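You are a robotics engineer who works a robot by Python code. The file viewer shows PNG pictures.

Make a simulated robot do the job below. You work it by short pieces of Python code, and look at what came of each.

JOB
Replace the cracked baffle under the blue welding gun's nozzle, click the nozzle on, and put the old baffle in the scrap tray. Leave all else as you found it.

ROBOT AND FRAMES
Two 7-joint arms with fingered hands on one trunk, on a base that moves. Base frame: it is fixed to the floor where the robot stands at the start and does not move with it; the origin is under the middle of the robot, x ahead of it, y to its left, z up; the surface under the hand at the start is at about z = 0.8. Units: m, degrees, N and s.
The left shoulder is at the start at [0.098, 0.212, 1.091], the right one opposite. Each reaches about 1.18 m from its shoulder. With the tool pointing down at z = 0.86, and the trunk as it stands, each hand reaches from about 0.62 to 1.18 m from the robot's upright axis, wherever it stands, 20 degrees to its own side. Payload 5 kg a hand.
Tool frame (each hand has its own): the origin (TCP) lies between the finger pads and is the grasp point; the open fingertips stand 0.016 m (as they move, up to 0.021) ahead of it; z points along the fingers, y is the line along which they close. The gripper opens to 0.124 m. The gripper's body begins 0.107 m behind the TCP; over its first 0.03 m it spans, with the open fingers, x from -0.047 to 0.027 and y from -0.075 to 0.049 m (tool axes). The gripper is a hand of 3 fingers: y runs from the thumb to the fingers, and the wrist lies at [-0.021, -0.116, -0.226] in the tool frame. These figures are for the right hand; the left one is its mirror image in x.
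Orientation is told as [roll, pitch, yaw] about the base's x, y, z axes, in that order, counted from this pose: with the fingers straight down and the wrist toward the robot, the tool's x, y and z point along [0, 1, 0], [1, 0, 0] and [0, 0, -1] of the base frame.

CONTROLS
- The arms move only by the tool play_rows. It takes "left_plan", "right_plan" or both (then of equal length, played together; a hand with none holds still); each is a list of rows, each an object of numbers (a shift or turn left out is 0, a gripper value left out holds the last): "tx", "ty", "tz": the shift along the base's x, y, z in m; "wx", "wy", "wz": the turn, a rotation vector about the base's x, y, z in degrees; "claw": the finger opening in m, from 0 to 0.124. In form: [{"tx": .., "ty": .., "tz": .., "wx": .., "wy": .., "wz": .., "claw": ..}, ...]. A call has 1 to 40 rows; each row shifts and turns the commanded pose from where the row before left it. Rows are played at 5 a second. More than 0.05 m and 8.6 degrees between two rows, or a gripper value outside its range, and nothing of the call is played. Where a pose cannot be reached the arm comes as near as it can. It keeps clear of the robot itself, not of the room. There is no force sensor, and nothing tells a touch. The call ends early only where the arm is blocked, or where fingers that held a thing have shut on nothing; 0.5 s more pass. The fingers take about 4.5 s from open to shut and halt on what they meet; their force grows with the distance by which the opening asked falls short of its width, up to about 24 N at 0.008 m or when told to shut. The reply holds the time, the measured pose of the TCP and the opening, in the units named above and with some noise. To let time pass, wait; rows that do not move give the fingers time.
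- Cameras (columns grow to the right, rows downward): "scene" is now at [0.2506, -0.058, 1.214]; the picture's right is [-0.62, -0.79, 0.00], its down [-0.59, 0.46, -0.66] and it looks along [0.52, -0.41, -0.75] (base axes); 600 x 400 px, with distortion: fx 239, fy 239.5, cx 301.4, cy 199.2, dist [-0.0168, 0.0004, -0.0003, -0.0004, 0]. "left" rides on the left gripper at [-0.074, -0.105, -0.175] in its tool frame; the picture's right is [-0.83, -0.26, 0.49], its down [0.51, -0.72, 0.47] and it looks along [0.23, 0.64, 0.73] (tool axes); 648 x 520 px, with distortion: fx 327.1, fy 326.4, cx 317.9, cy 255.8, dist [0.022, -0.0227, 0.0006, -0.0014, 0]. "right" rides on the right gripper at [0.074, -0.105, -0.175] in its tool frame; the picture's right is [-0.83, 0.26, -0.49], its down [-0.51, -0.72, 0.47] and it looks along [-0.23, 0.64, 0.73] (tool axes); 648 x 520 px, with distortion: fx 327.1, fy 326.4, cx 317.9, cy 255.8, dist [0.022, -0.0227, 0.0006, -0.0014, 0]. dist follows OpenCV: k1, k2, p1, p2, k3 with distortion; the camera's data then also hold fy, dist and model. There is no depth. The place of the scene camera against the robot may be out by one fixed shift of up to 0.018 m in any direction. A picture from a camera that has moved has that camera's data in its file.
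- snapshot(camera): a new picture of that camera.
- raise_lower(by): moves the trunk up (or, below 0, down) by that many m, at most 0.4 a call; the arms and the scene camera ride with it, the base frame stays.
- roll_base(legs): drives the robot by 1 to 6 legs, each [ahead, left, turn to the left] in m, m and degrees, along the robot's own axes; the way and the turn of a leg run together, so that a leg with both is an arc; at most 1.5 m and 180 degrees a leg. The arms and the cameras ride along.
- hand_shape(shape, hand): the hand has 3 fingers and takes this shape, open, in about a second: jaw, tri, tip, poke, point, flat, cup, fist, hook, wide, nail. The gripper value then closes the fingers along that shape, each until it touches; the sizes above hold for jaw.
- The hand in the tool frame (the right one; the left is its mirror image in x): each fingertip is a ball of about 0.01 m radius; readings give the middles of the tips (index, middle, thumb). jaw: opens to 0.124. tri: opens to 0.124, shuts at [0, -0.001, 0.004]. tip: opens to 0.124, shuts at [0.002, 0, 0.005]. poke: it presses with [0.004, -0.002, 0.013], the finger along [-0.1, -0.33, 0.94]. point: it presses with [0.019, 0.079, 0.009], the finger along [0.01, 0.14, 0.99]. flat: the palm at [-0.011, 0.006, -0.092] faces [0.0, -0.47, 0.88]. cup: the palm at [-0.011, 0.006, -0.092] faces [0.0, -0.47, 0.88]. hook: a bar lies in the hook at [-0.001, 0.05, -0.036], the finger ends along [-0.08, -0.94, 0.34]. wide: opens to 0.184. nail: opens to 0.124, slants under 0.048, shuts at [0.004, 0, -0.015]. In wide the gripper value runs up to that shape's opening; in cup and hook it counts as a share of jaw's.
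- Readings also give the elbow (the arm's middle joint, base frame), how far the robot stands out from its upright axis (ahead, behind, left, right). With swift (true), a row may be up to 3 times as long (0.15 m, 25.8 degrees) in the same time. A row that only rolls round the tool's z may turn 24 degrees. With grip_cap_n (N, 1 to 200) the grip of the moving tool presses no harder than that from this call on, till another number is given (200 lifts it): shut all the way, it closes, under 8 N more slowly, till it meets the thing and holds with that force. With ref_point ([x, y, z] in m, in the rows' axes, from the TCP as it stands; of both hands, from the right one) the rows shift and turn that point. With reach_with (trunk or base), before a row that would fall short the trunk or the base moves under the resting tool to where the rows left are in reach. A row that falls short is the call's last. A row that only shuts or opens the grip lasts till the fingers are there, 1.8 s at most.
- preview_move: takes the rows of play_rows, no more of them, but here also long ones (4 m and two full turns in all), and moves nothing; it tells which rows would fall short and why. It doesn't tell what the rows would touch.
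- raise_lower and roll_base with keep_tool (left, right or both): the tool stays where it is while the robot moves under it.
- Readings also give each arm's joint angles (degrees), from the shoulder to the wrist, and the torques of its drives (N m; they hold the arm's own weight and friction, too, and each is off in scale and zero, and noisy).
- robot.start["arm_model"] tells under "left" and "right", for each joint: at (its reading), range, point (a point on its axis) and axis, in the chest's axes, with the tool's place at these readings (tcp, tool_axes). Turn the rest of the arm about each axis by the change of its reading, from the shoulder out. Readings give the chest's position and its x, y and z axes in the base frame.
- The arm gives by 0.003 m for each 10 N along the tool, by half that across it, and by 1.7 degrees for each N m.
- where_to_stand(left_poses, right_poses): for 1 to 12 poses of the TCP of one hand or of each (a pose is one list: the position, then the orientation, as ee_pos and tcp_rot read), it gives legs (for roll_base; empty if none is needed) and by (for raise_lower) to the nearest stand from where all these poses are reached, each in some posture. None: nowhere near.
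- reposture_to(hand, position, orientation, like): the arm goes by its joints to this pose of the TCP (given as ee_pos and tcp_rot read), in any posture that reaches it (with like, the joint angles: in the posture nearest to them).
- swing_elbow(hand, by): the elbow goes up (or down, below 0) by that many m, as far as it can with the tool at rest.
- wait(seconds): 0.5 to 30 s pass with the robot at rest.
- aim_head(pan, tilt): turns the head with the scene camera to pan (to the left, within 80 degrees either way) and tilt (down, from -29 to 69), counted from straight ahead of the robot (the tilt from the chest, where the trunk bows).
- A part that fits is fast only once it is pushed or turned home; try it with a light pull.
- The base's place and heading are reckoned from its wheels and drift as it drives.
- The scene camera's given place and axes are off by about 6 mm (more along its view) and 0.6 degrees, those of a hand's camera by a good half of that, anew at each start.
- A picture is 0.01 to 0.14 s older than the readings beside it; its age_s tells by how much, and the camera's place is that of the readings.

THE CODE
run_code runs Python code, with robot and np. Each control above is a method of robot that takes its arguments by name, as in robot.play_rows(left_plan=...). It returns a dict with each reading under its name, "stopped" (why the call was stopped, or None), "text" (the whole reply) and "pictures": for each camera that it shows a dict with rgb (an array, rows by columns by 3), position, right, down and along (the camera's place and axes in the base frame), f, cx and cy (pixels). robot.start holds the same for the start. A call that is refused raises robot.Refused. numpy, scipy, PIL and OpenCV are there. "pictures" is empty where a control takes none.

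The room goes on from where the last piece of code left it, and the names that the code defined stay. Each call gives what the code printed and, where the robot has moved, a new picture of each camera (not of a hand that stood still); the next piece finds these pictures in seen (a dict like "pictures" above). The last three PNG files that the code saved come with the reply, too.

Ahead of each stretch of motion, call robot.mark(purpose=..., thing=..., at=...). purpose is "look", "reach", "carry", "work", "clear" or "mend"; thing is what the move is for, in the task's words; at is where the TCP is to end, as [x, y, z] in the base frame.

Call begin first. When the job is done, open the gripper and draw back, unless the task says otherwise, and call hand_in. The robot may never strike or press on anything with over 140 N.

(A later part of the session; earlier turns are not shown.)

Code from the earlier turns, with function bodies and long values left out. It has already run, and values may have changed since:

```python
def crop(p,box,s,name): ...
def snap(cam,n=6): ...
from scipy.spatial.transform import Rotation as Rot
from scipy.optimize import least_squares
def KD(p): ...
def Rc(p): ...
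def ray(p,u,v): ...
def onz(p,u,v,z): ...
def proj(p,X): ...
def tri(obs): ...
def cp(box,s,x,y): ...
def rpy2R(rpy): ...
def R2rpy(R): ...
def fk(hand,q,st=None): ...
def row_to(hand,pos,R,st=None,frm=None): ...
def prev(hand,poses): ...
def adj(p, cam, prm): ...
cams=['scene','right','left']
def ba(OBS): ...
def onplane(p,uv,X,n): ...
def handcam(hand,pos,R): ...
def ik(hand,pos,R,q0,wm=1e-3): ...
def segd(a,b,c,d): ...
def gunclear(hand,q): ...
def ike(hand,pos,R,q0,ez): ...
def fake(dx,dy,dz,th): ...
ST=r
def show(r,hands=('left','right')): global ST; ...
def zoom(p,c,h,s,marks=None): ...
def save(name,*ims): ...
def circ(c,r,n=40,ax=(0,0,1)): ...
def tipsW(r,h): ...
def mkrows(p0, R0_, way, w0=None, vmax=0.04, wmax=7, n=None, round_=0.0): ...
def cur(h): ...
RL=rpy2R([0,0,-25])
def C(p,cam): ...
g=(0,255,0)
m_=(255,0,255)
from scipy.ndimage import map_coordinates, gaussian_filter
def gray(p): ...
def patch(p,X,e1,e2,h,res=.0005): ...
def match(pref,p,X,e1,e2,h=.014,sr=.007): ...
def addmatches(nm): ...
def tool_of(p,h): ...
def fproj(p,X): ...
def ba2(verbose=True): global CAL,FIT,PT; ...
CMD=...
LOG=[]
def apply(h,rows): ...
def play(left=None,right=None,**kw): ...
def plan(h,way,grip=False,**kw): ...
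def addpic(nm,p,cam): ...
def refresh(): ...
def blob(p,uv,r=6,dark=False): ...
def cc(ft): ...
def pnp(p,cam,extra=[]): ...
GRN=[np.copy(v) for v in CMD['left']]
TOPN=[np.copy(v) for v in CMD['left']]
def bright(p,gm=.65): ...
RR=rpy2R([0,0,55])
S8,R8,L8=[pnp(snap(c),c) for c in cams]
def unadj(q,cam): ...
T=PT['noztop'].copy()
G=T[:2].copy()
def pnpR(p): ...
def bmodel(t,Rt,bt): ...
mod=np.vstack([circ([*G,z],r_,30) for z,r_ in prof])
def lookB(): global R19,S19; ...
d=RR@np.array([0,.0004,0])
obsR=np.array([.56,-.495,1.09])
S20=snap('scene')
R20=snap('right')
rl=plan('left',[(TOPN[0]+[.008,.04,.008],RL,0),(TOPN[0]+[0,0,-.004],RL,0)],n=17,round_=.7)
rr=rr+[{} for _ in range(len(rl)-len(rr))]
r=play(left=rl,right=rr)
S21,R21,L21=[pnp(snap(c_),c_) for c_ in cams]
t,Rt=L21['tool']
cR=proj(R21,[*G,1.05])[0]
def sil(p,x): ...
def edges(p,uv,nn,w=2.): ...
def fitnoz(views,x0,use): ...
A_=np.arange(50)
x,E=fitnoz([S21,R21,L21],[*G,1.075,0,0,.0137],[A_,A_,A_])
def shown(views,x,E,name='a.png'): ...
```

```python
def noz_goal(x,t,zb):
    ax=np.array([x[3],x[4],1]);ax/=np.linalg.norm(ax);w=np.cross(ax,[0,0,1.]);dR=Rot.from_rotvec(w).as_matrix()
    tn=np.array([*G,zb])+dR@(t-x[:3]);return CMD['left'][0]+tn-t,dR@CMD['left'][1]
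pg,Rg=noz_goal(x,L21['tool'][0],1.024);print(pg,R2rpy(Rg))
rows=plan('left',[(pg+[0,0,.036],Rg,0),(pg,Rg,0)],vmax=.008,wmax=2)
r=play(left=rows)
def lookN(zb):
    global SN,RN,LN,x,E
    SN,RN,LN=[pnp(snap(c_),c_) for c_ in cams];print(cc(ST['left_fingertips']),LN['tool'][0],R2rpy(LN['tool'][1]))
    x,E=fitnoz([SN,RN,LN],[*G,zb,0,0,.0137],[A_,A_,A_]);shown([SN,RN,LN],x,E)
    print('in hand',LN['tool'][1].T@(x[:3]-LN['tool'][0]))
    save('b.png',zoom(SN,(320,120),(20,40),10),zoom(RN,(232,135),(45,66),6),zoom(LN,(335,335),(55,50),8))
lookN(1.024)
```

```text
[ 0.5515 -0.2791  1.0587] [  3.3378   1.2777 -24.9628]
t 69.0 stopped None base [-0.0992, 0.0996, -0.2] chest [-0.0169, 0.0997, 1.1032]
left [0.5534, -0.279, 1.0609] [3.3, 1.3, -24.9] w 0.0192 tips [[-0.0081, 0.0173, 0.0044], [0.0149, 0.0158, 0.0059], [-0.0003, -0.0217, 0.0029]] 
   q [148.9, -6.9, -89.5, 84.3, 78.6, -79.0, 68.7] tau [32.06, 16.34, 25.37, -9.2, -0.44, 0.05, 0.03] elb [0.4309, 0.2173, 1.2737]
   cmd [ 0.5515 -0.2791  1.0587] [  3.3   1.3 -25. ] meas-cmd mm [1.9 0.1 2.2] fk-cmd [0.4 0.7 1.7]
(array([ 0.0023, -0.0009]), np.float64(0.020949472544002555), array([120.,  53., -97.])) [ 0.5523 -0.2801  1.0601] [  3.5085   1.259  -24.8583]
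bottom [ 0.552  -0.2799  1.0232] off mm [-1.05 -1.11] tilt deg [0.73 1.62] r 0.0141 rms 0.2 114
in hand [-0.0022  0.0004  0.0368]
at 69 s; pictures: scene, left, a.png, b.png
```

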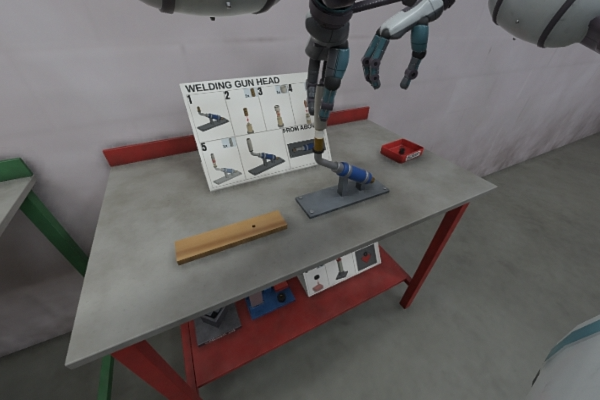

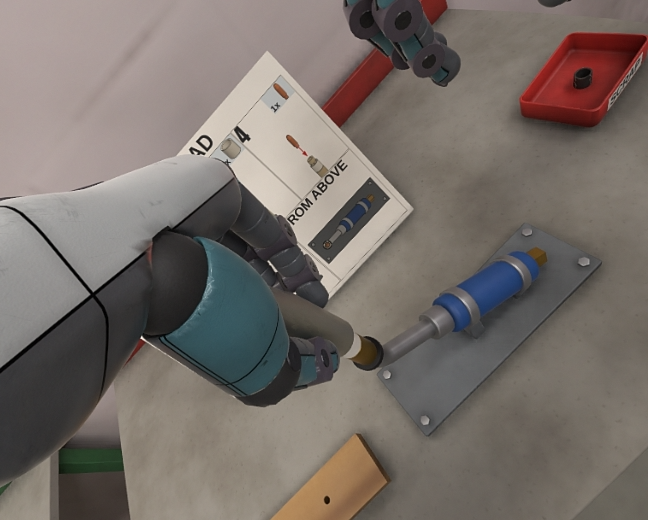

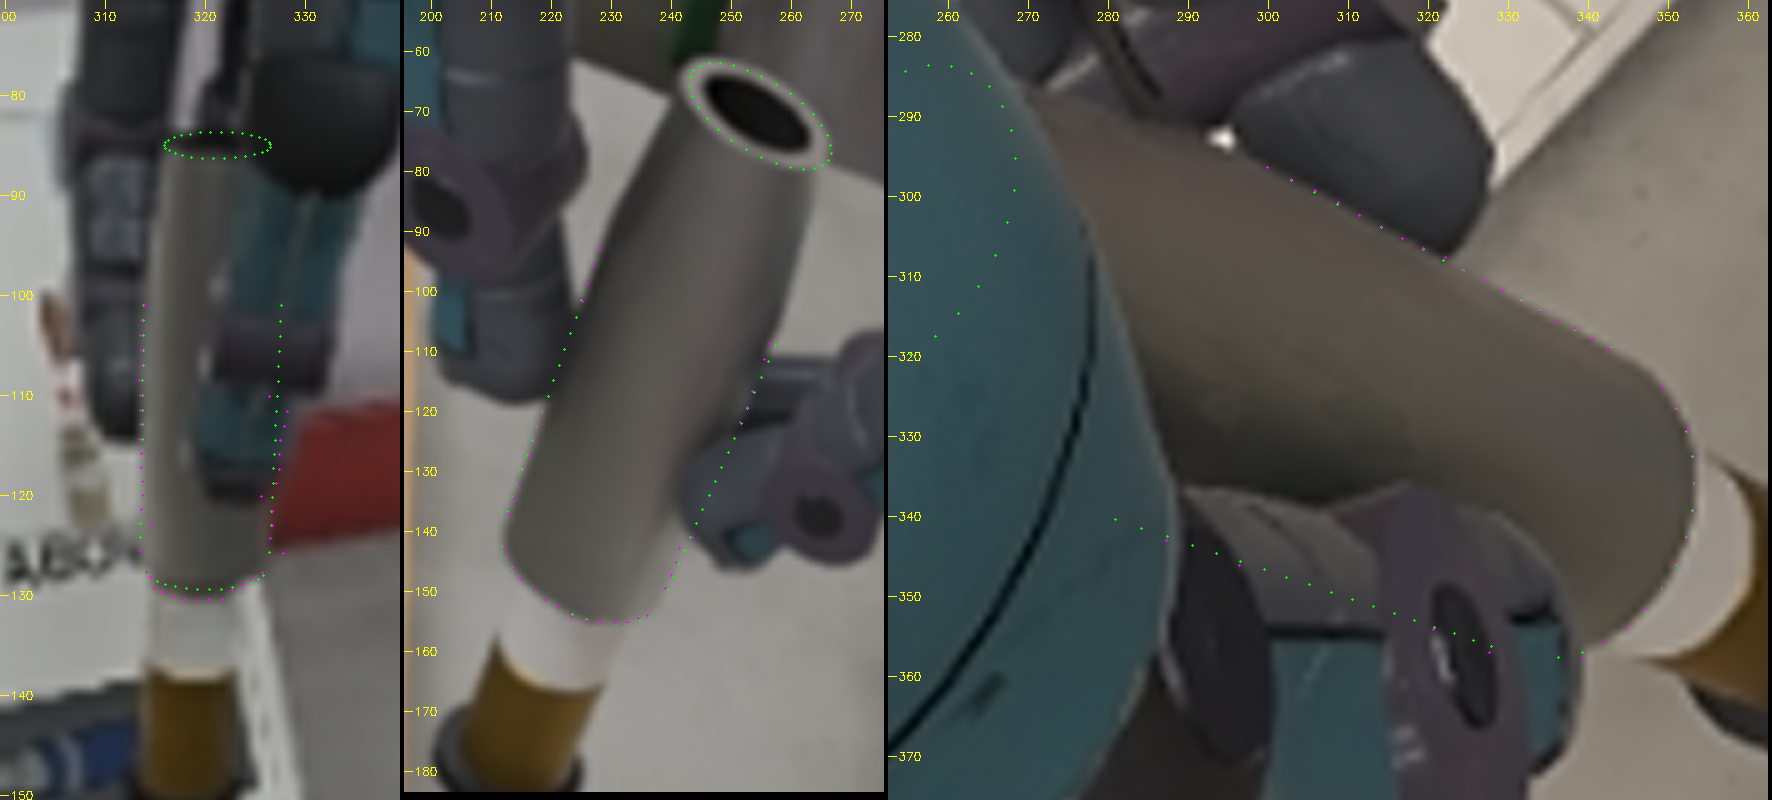

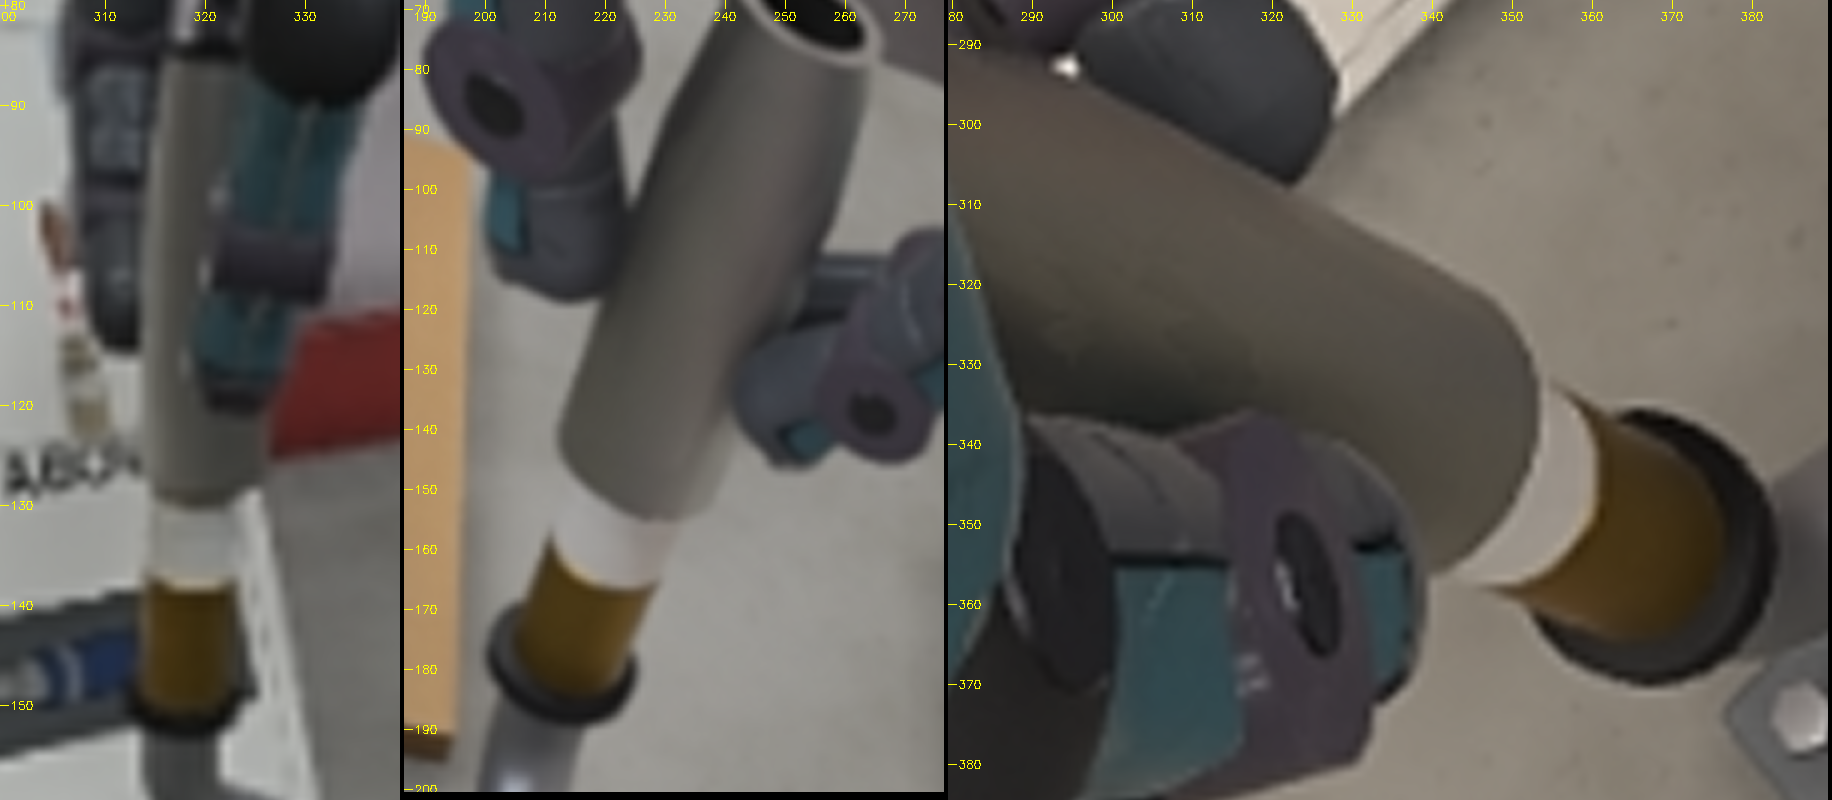

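```python
xx=x.copy();xx[3:5]*=.6
pg,Rg=noz_goal(xx,LN['tool'][0],1.0208);print(pg-CMD['left'][0],R2rpy(Rg))
r=play(left=plan('left',[(pg,Rg,0)],n=2))
lookN(1.021)
```

```text
[ 0.0008  0.0005 -0.0024] [  4.404    1.2919 -24.9389]
t 69.9 stopped None base [-0.0993, 0.0996, -0.2] chest [-0.017, 0.0996, 1.1032]
left [0.5542, -0.2796, 1.0569] [4.1, 1.8, -24.9] w 0.0192 tips [[-0.0081, 0.0173, 0.0044], [0.0149, 0.0158, 0.0059], [-0.0003, -0.0217, 0.0029]] 
   q [148.8, -7.3, -89.7, 83.7, 78.7, -79.5, 68.0] tau [32.86, 14.5, 25.09, -8.89, -0.01, -0.13, 0.46] elb [0.4322, 0.2148, 1.2741]
   cmd [ 0.5523 -0.2786  1.0563] [  4.4   1.3 -24.9] meas-cmd mm [ 1.9 -1.   0.6] fk-cmd [1.2 0.4 1.4]
(array([ 0.0023, -0.0009]), np.float64(0.020949472544002555), array([120.,  53., -97.])) [ 0.5533 -0.2797  1.0576] [  4.1877   1.6612 -24.917 ]
bottom [ 0.5531 -0.2793  1.0203] off mm [ 0.01 -0.44] tilt deg [0.7  0.79] r 0.0139 rms 0.11 112
in hand [-0.0024  0.0007  0.0372]
at 70 s; pictures: scene, a.png, b.png
```

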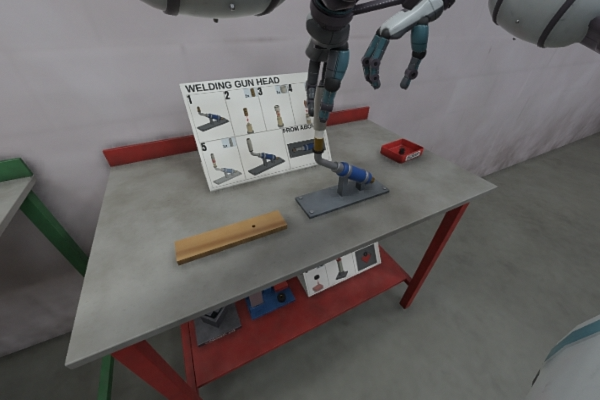

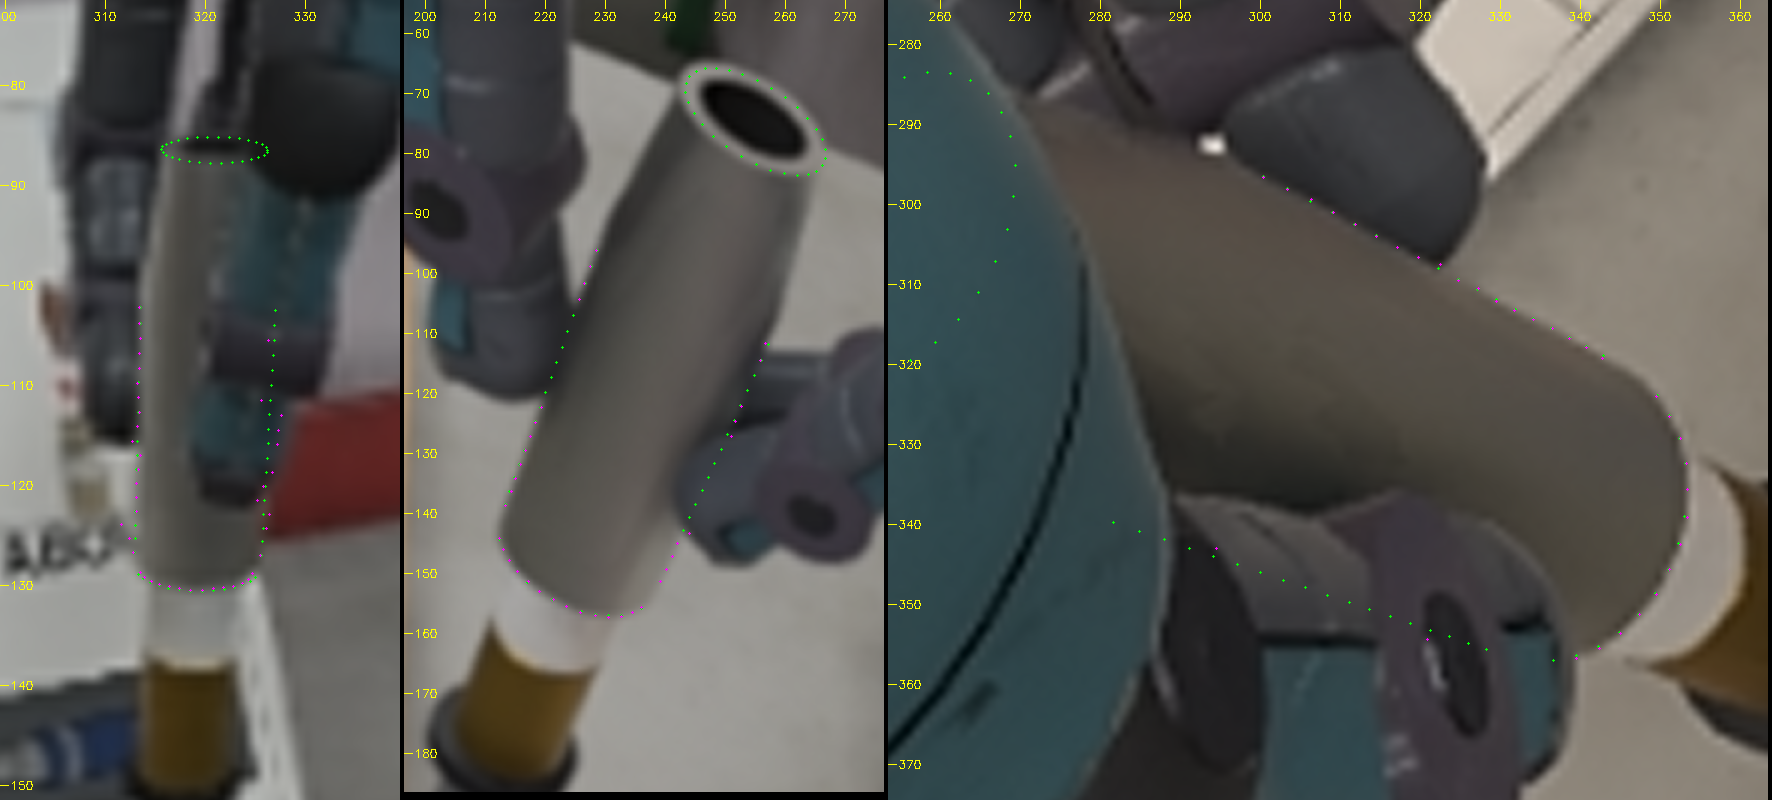

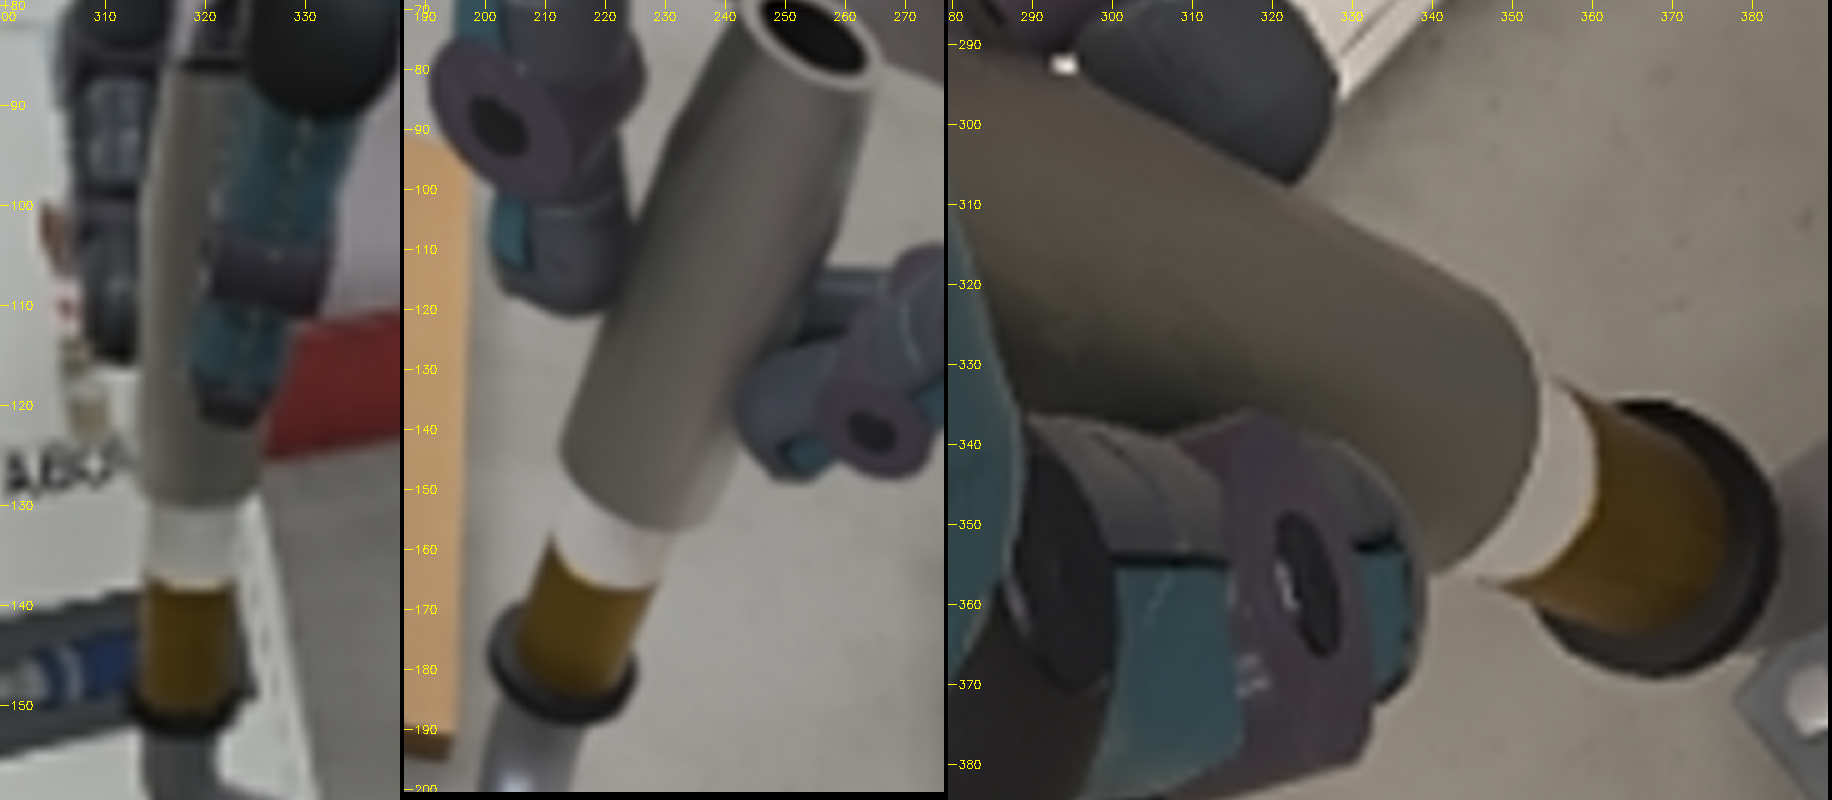

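```python
r=play(left=[{'tz':-.0015,'ty':.0004}]+[{'tz':-.003}]*3)
lookN(1.010)
if abs(x[2]-1.0098)<.002 and np.abs(x[3:5]).max()<.04:
    r=play(left=[{'tz':-.003,'tx':-.0002,'ty':-.0002}]+[{'tz':-.0036}]*6)
    lookN(.9855)
```

```text
t 71.1 stopped None base [-0.0992, 0.0996, -0.2] chest [-0.0171, 0.0997, 1.1032]
left [0.5536, -0.2787, 1.0481] [4.1, 1.7, -24.9] w 0.0192 tips [[-0.0081, 0.0173, 0.0044], [0.0149, 0.0158, 0.0059], [-0.0003, -0.0217, 0.0029]] 
   q [148.2, -7.2, -90.1, 84.4, 78.0, -79.2, 68.8] tau [33.48, 14.35, 24.9, -8.91, -0.27, -0.09, 0.19] elb [0.4326, 0.2107, 1.269]
   cmd [ 0.5523 -0.2782  1.0458] [  4.4   1.3 -24.9] meas-cmd mm [ 1.3 -0.5  2.3] fk-cmd [0.3 0.4 2.5]
(array([ 0.0023, -0.0009]), np.float64(0.020949472544002555), array([120.,  53., -97.])) [ 0.5527 -0.2786  1.0481] [  4.1787   1.59   -24.9914]
bottom [ 0.5524 -0.2784  1.0108] off mm [-0.71  0.47] tilt deg [0.38 0.71] r 0.0137 rms 0.12 109
in hand [-0.0026  0.0006  0.0373]
t 72.9 stopped None base [-0.0992, 0.0996, -0.2] chest [-0.0173, 0.0998, 1.1031]
left [0.5531, -0.2785, 1.0263] [4.0, 1.4, -24.8] w 0.0201 tips [[-0.0082, 0.0193, 0.0036], [0.0145, 0.0154, 0.005], [-0.0012, -0.022, 0.0038]] 
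   q [147.3, -7.2, -91.7, 85.6, 76.8, -77.8, 70.3] tau [31.56, 13.55, 22.15, -7.24, 0.42, -0.6, -0.11] elb [0.4385, 0.2116, 1.2628]
   cmd [ 0.5521 -0.2784  1.0212] [  4.4   1.3 -24.9] meas-cmd mm [ 1.  -0.1  5.1] fk-cmd [-0.2 -0.1  4.5]
(array([ 0.0001, -0.0005]), np.float64(0.021497464782270045), array([113.,  48., -93.])) [ 0.5522 -0.2799  1.0255] [  4.1771   1.457  -24.8615]
bottom [ 0.5533 -0.279   0.989 ] off mm [ 0.2  -0.16] tilt deg [-1.79  0.25] r 0.014 rms 0.11 114
in hand [-0.0013  0.0015  0.0365]
at 73 s; pictures: scene, left, a.png, b.png
```

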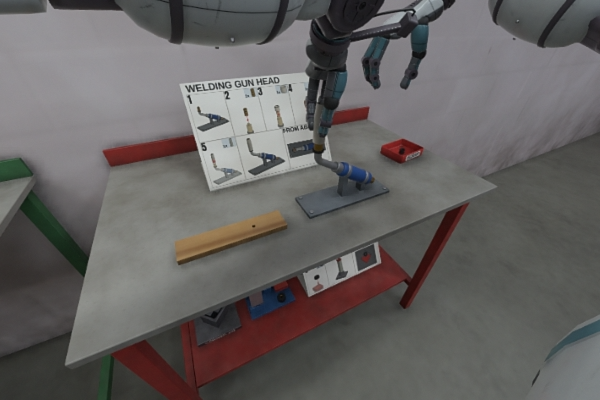

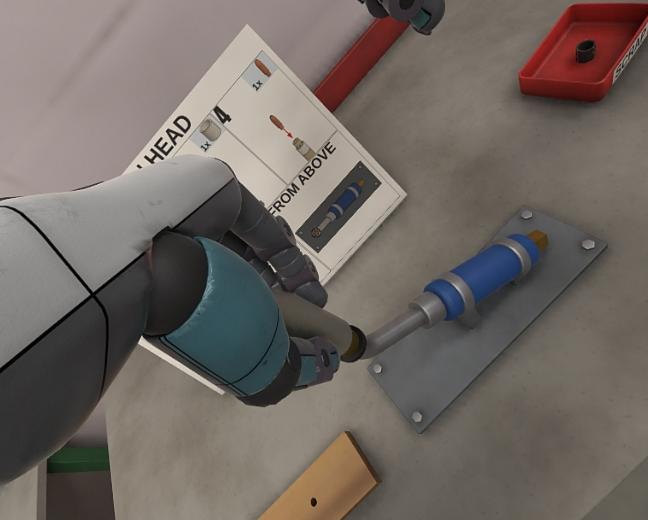

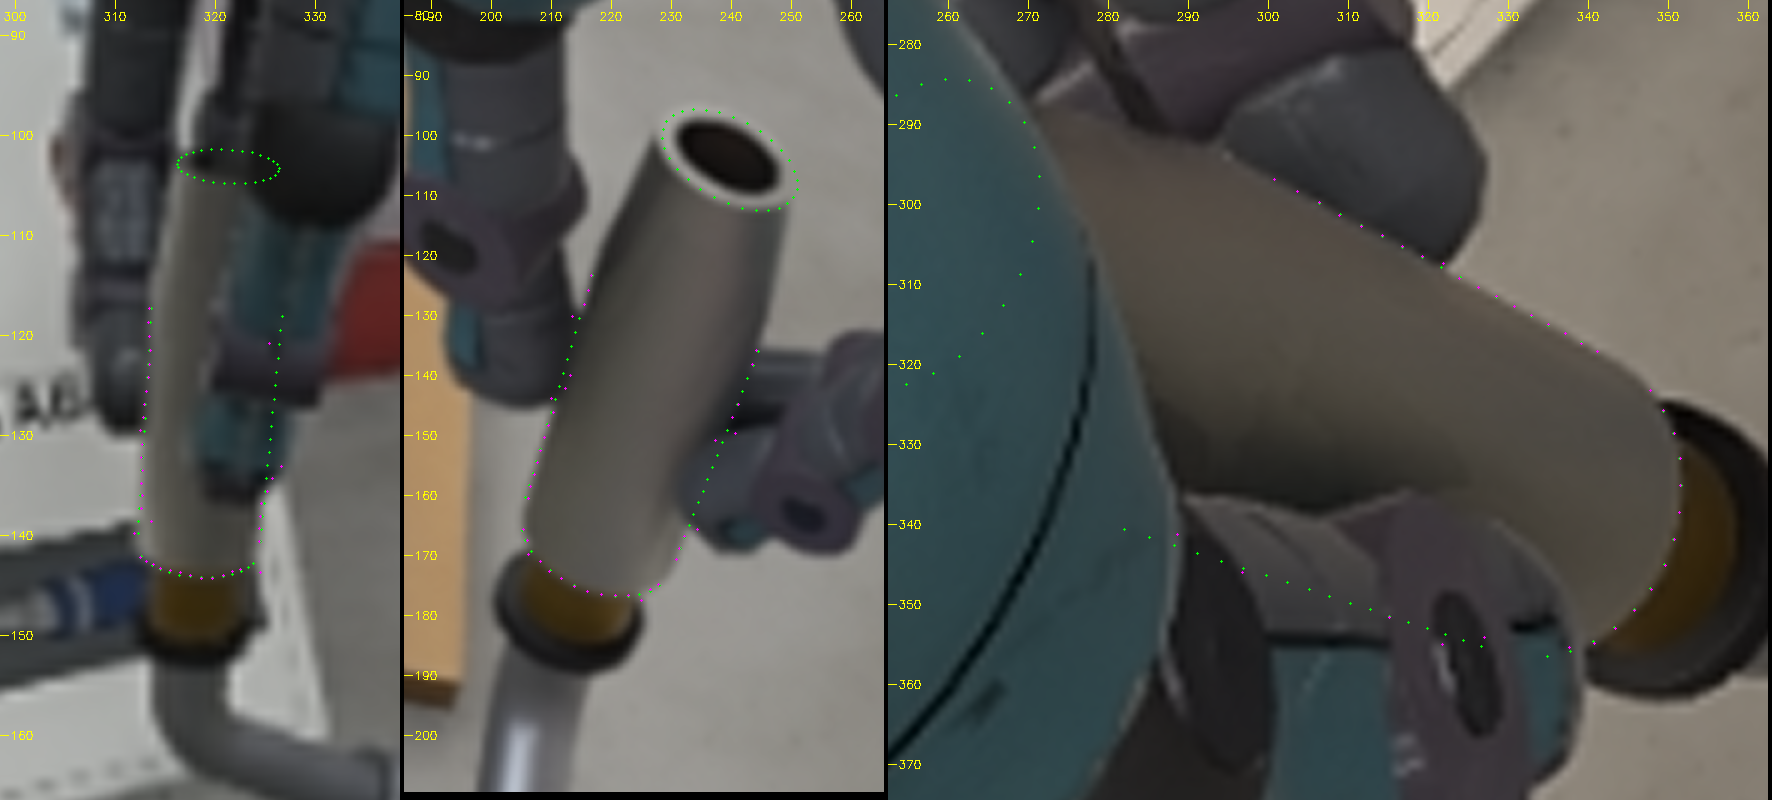

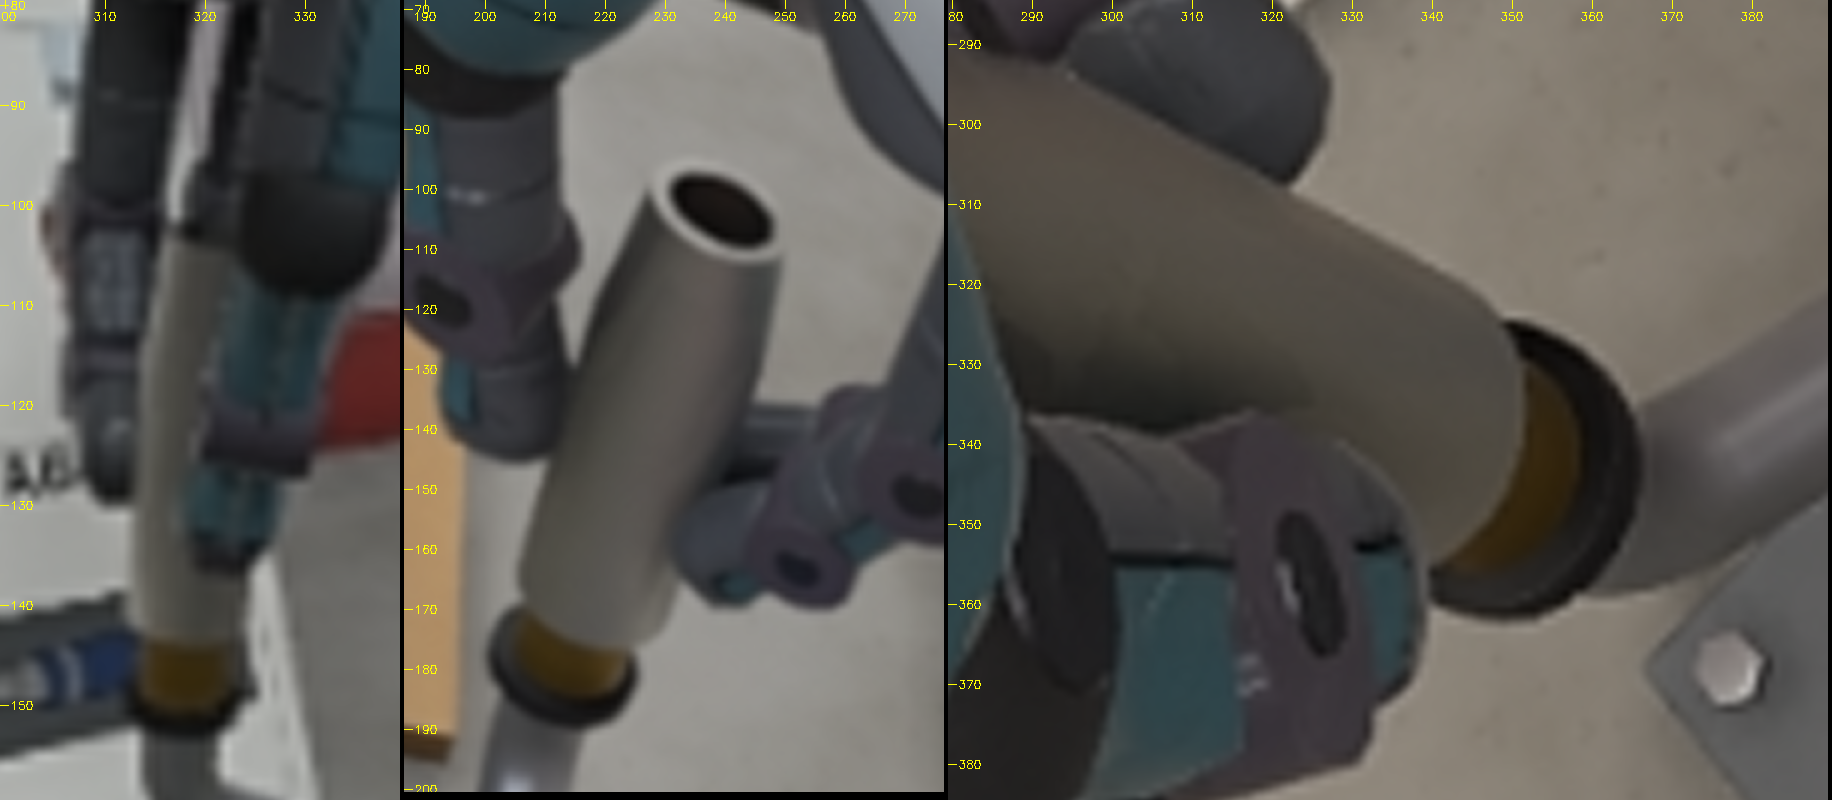

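```python
robot.mark(purpose='work',thing="the welding gun's nozzle",at=[.553,-.279,1.005])
r=play(left=[{'claw':0.0},{'tx':.0011,'ty':.0002,'tz':-.001}]+[{'tz':-.003}]*4,grip_cap_n=24)
lookN(.978)
def force(r,h='left'):
    q=np.array(r[h+'_joint angles']);J=np.array([(fk(h,q+np.eye(7)[i]*.01,r)[0]-fk(h,q,r)[0])/np.radians(.01) for i in range(7)]);return J
ref=[l[1] for l in LOG if abs(l[1]['clock']-71.1)<.15][0]
def fest(r): return np.linalg.lstsq(force(r)/np.array([.8,1.5,.7,.7,.25,.2,.2])[:,None],(np.array(r['left_joint torques'])-ref['left_joint torques'])/[.8,1.5,.7,.7,.25,.2,.2],rcond=None)[0]
for l in LOG[-3:]: print(fest(l[1]))
```

```text
t 74.4 stopped None base [-0.0993, 0.0996, -0.2] chest [-0.0174, 0.0991, 1.1028]
left [0.5538, -0.2796, 1.0168] [4.0, 1.3, -25.0] w 0.0176 tips [[-0.0098, 0.0184, 0.0043], [0.0145, 0.0154, 0.005], [-0.0002, -0.0211, 0.0028]] 
   q [146.6, -7.1, -92.1, 86.0, 75.9, -77.5, 70.9] tau [27.31, 12.23, 16.09, -4.5, 0.9, -1.03, -0.42] elb [0.4388, 0.2156, 1.2558]
   cmd [ 0.5532 -0.2782  1.0082] [  4.4   1.3 -24.9] meas-cmd mm [ 0.6 -1.4  8.6] fk-cmd [ 0.3 -0.5  8.6]
(array([ 0.0003, -0.0001]), np.float64(0.021031974449438256), array([119.,  47., -91.])) [ 0.5525 -0.2795  1.0171] [  4.1336   1.2473 -24.8236]
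bottom [ 0.5533 -0.279   0.9806] off mm [ 0.19 -0.22] tilt deg [0.46 0.47] r 0.014 rms 0.18 111
in hand [-0.0019  0.0013  0.0364]
[0. 0. 0.]
[-1.2125  1.9095 -4.3585]
[ -0.1472   2.4331 -14.2211]
at 74 s; pictures: scene, left, a.png, b.png
```

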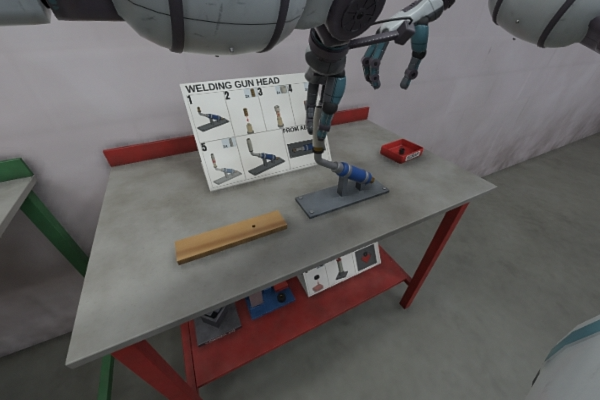

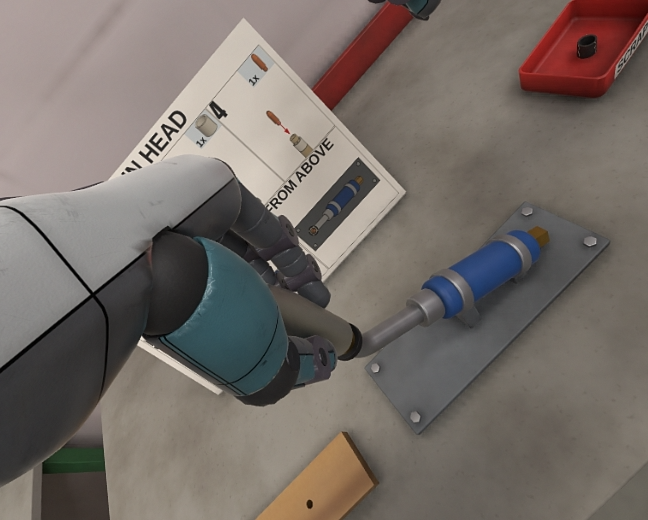

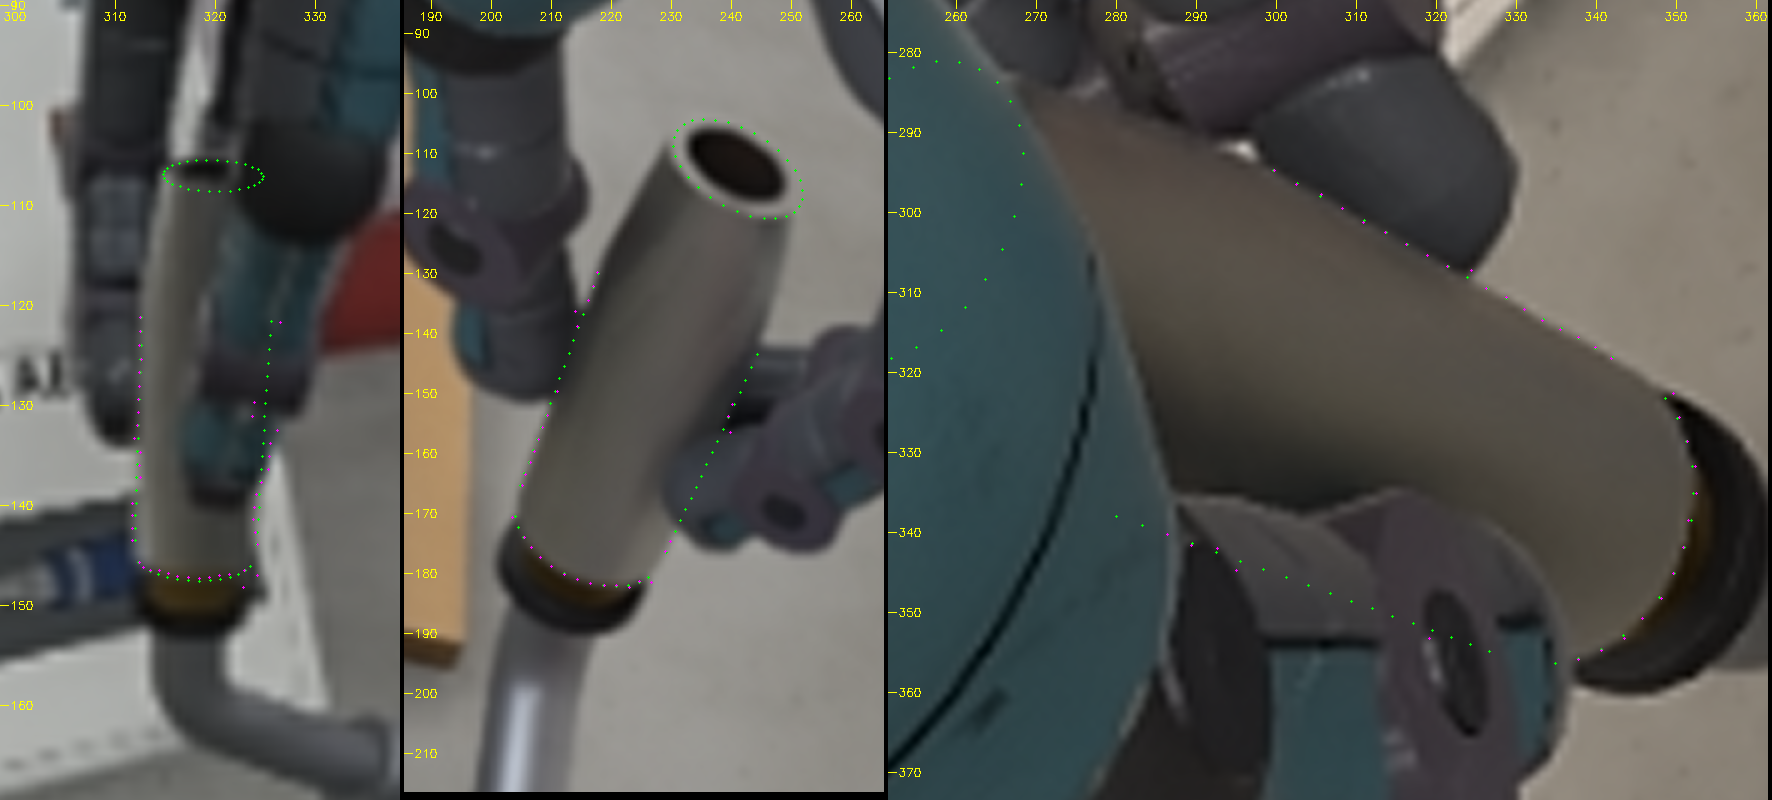

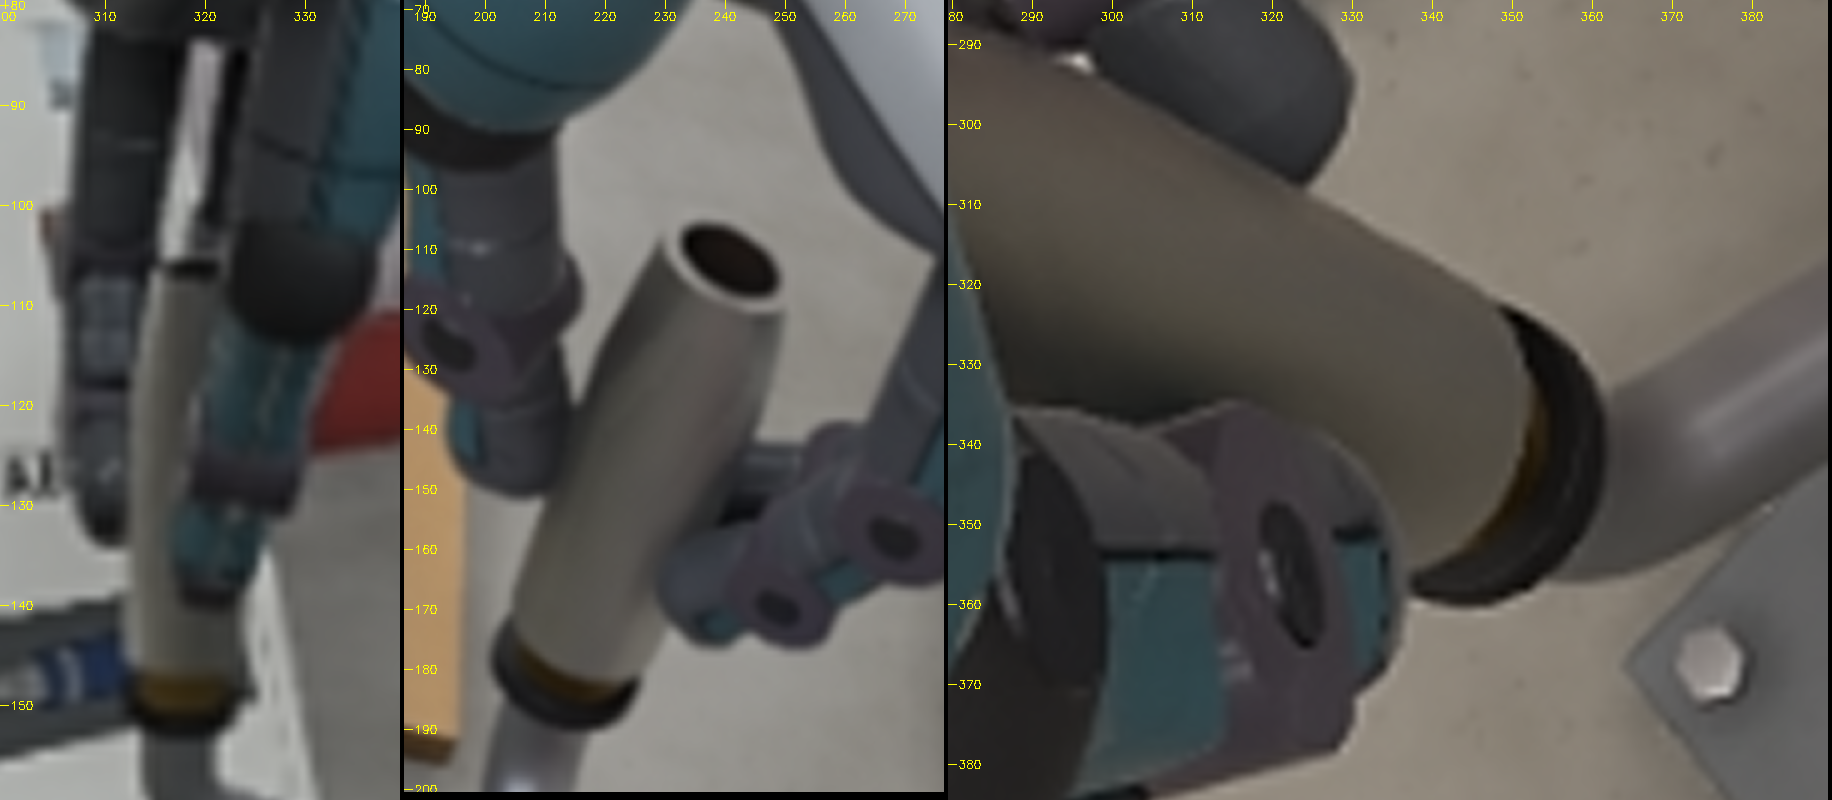

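```python
r=play(left=[{'tz':-.0028}]*5)
lookN(.973);print(fest(r))
```

```text
t 75.9 stopped None base [-0.0993, 0.0996, -0.2] chest [-0.0179, 0.0996, 1.1029]
left [0.553, -0.2788, 1.0065] [3.9, 1.3, -24.9] w 0.0176 tips [[-0.0087, 0.0184, 0.0041], [0.0149, 0.0152, 0.0055], [0.0017, -0.021, 0.0027]] 
   q [144.8, -7.1, -91.5, 86.4, 74.0, -78.1, 71.1] tau [24.85, 10.62, 11.66, -5.09, 1.08, -1.34, 0.0] elb [0.4456, 0.2138, 1.2429]
   cmd [ 0.5532 -0.2782  0.9942] [  4.4   1.3 -24.9] meas-cmd mm [-0.2 -0.6 12.3] fk-cmd [-0.2 -1.  12.3]
(array([ 0.0008, -0.0002]), np.float64(0.020854377992448585), array([117.,  47., -88.])) [ 0.5525 -0.2794  1.0063] [  3.9154   1.1762 -24.9808]
bottom [ 0.5534 -0.2785  0.9702] off mm [0.35 0.28] tilt deg [ 0.27 -0.19] r 0.0139 rms 0.13 100
in hand [-0.0013  0.0012  0.036 ]
[  2.3794   1.873  -20.8468]
at 76 s; pictures: scene, left, a.png, b.png
```

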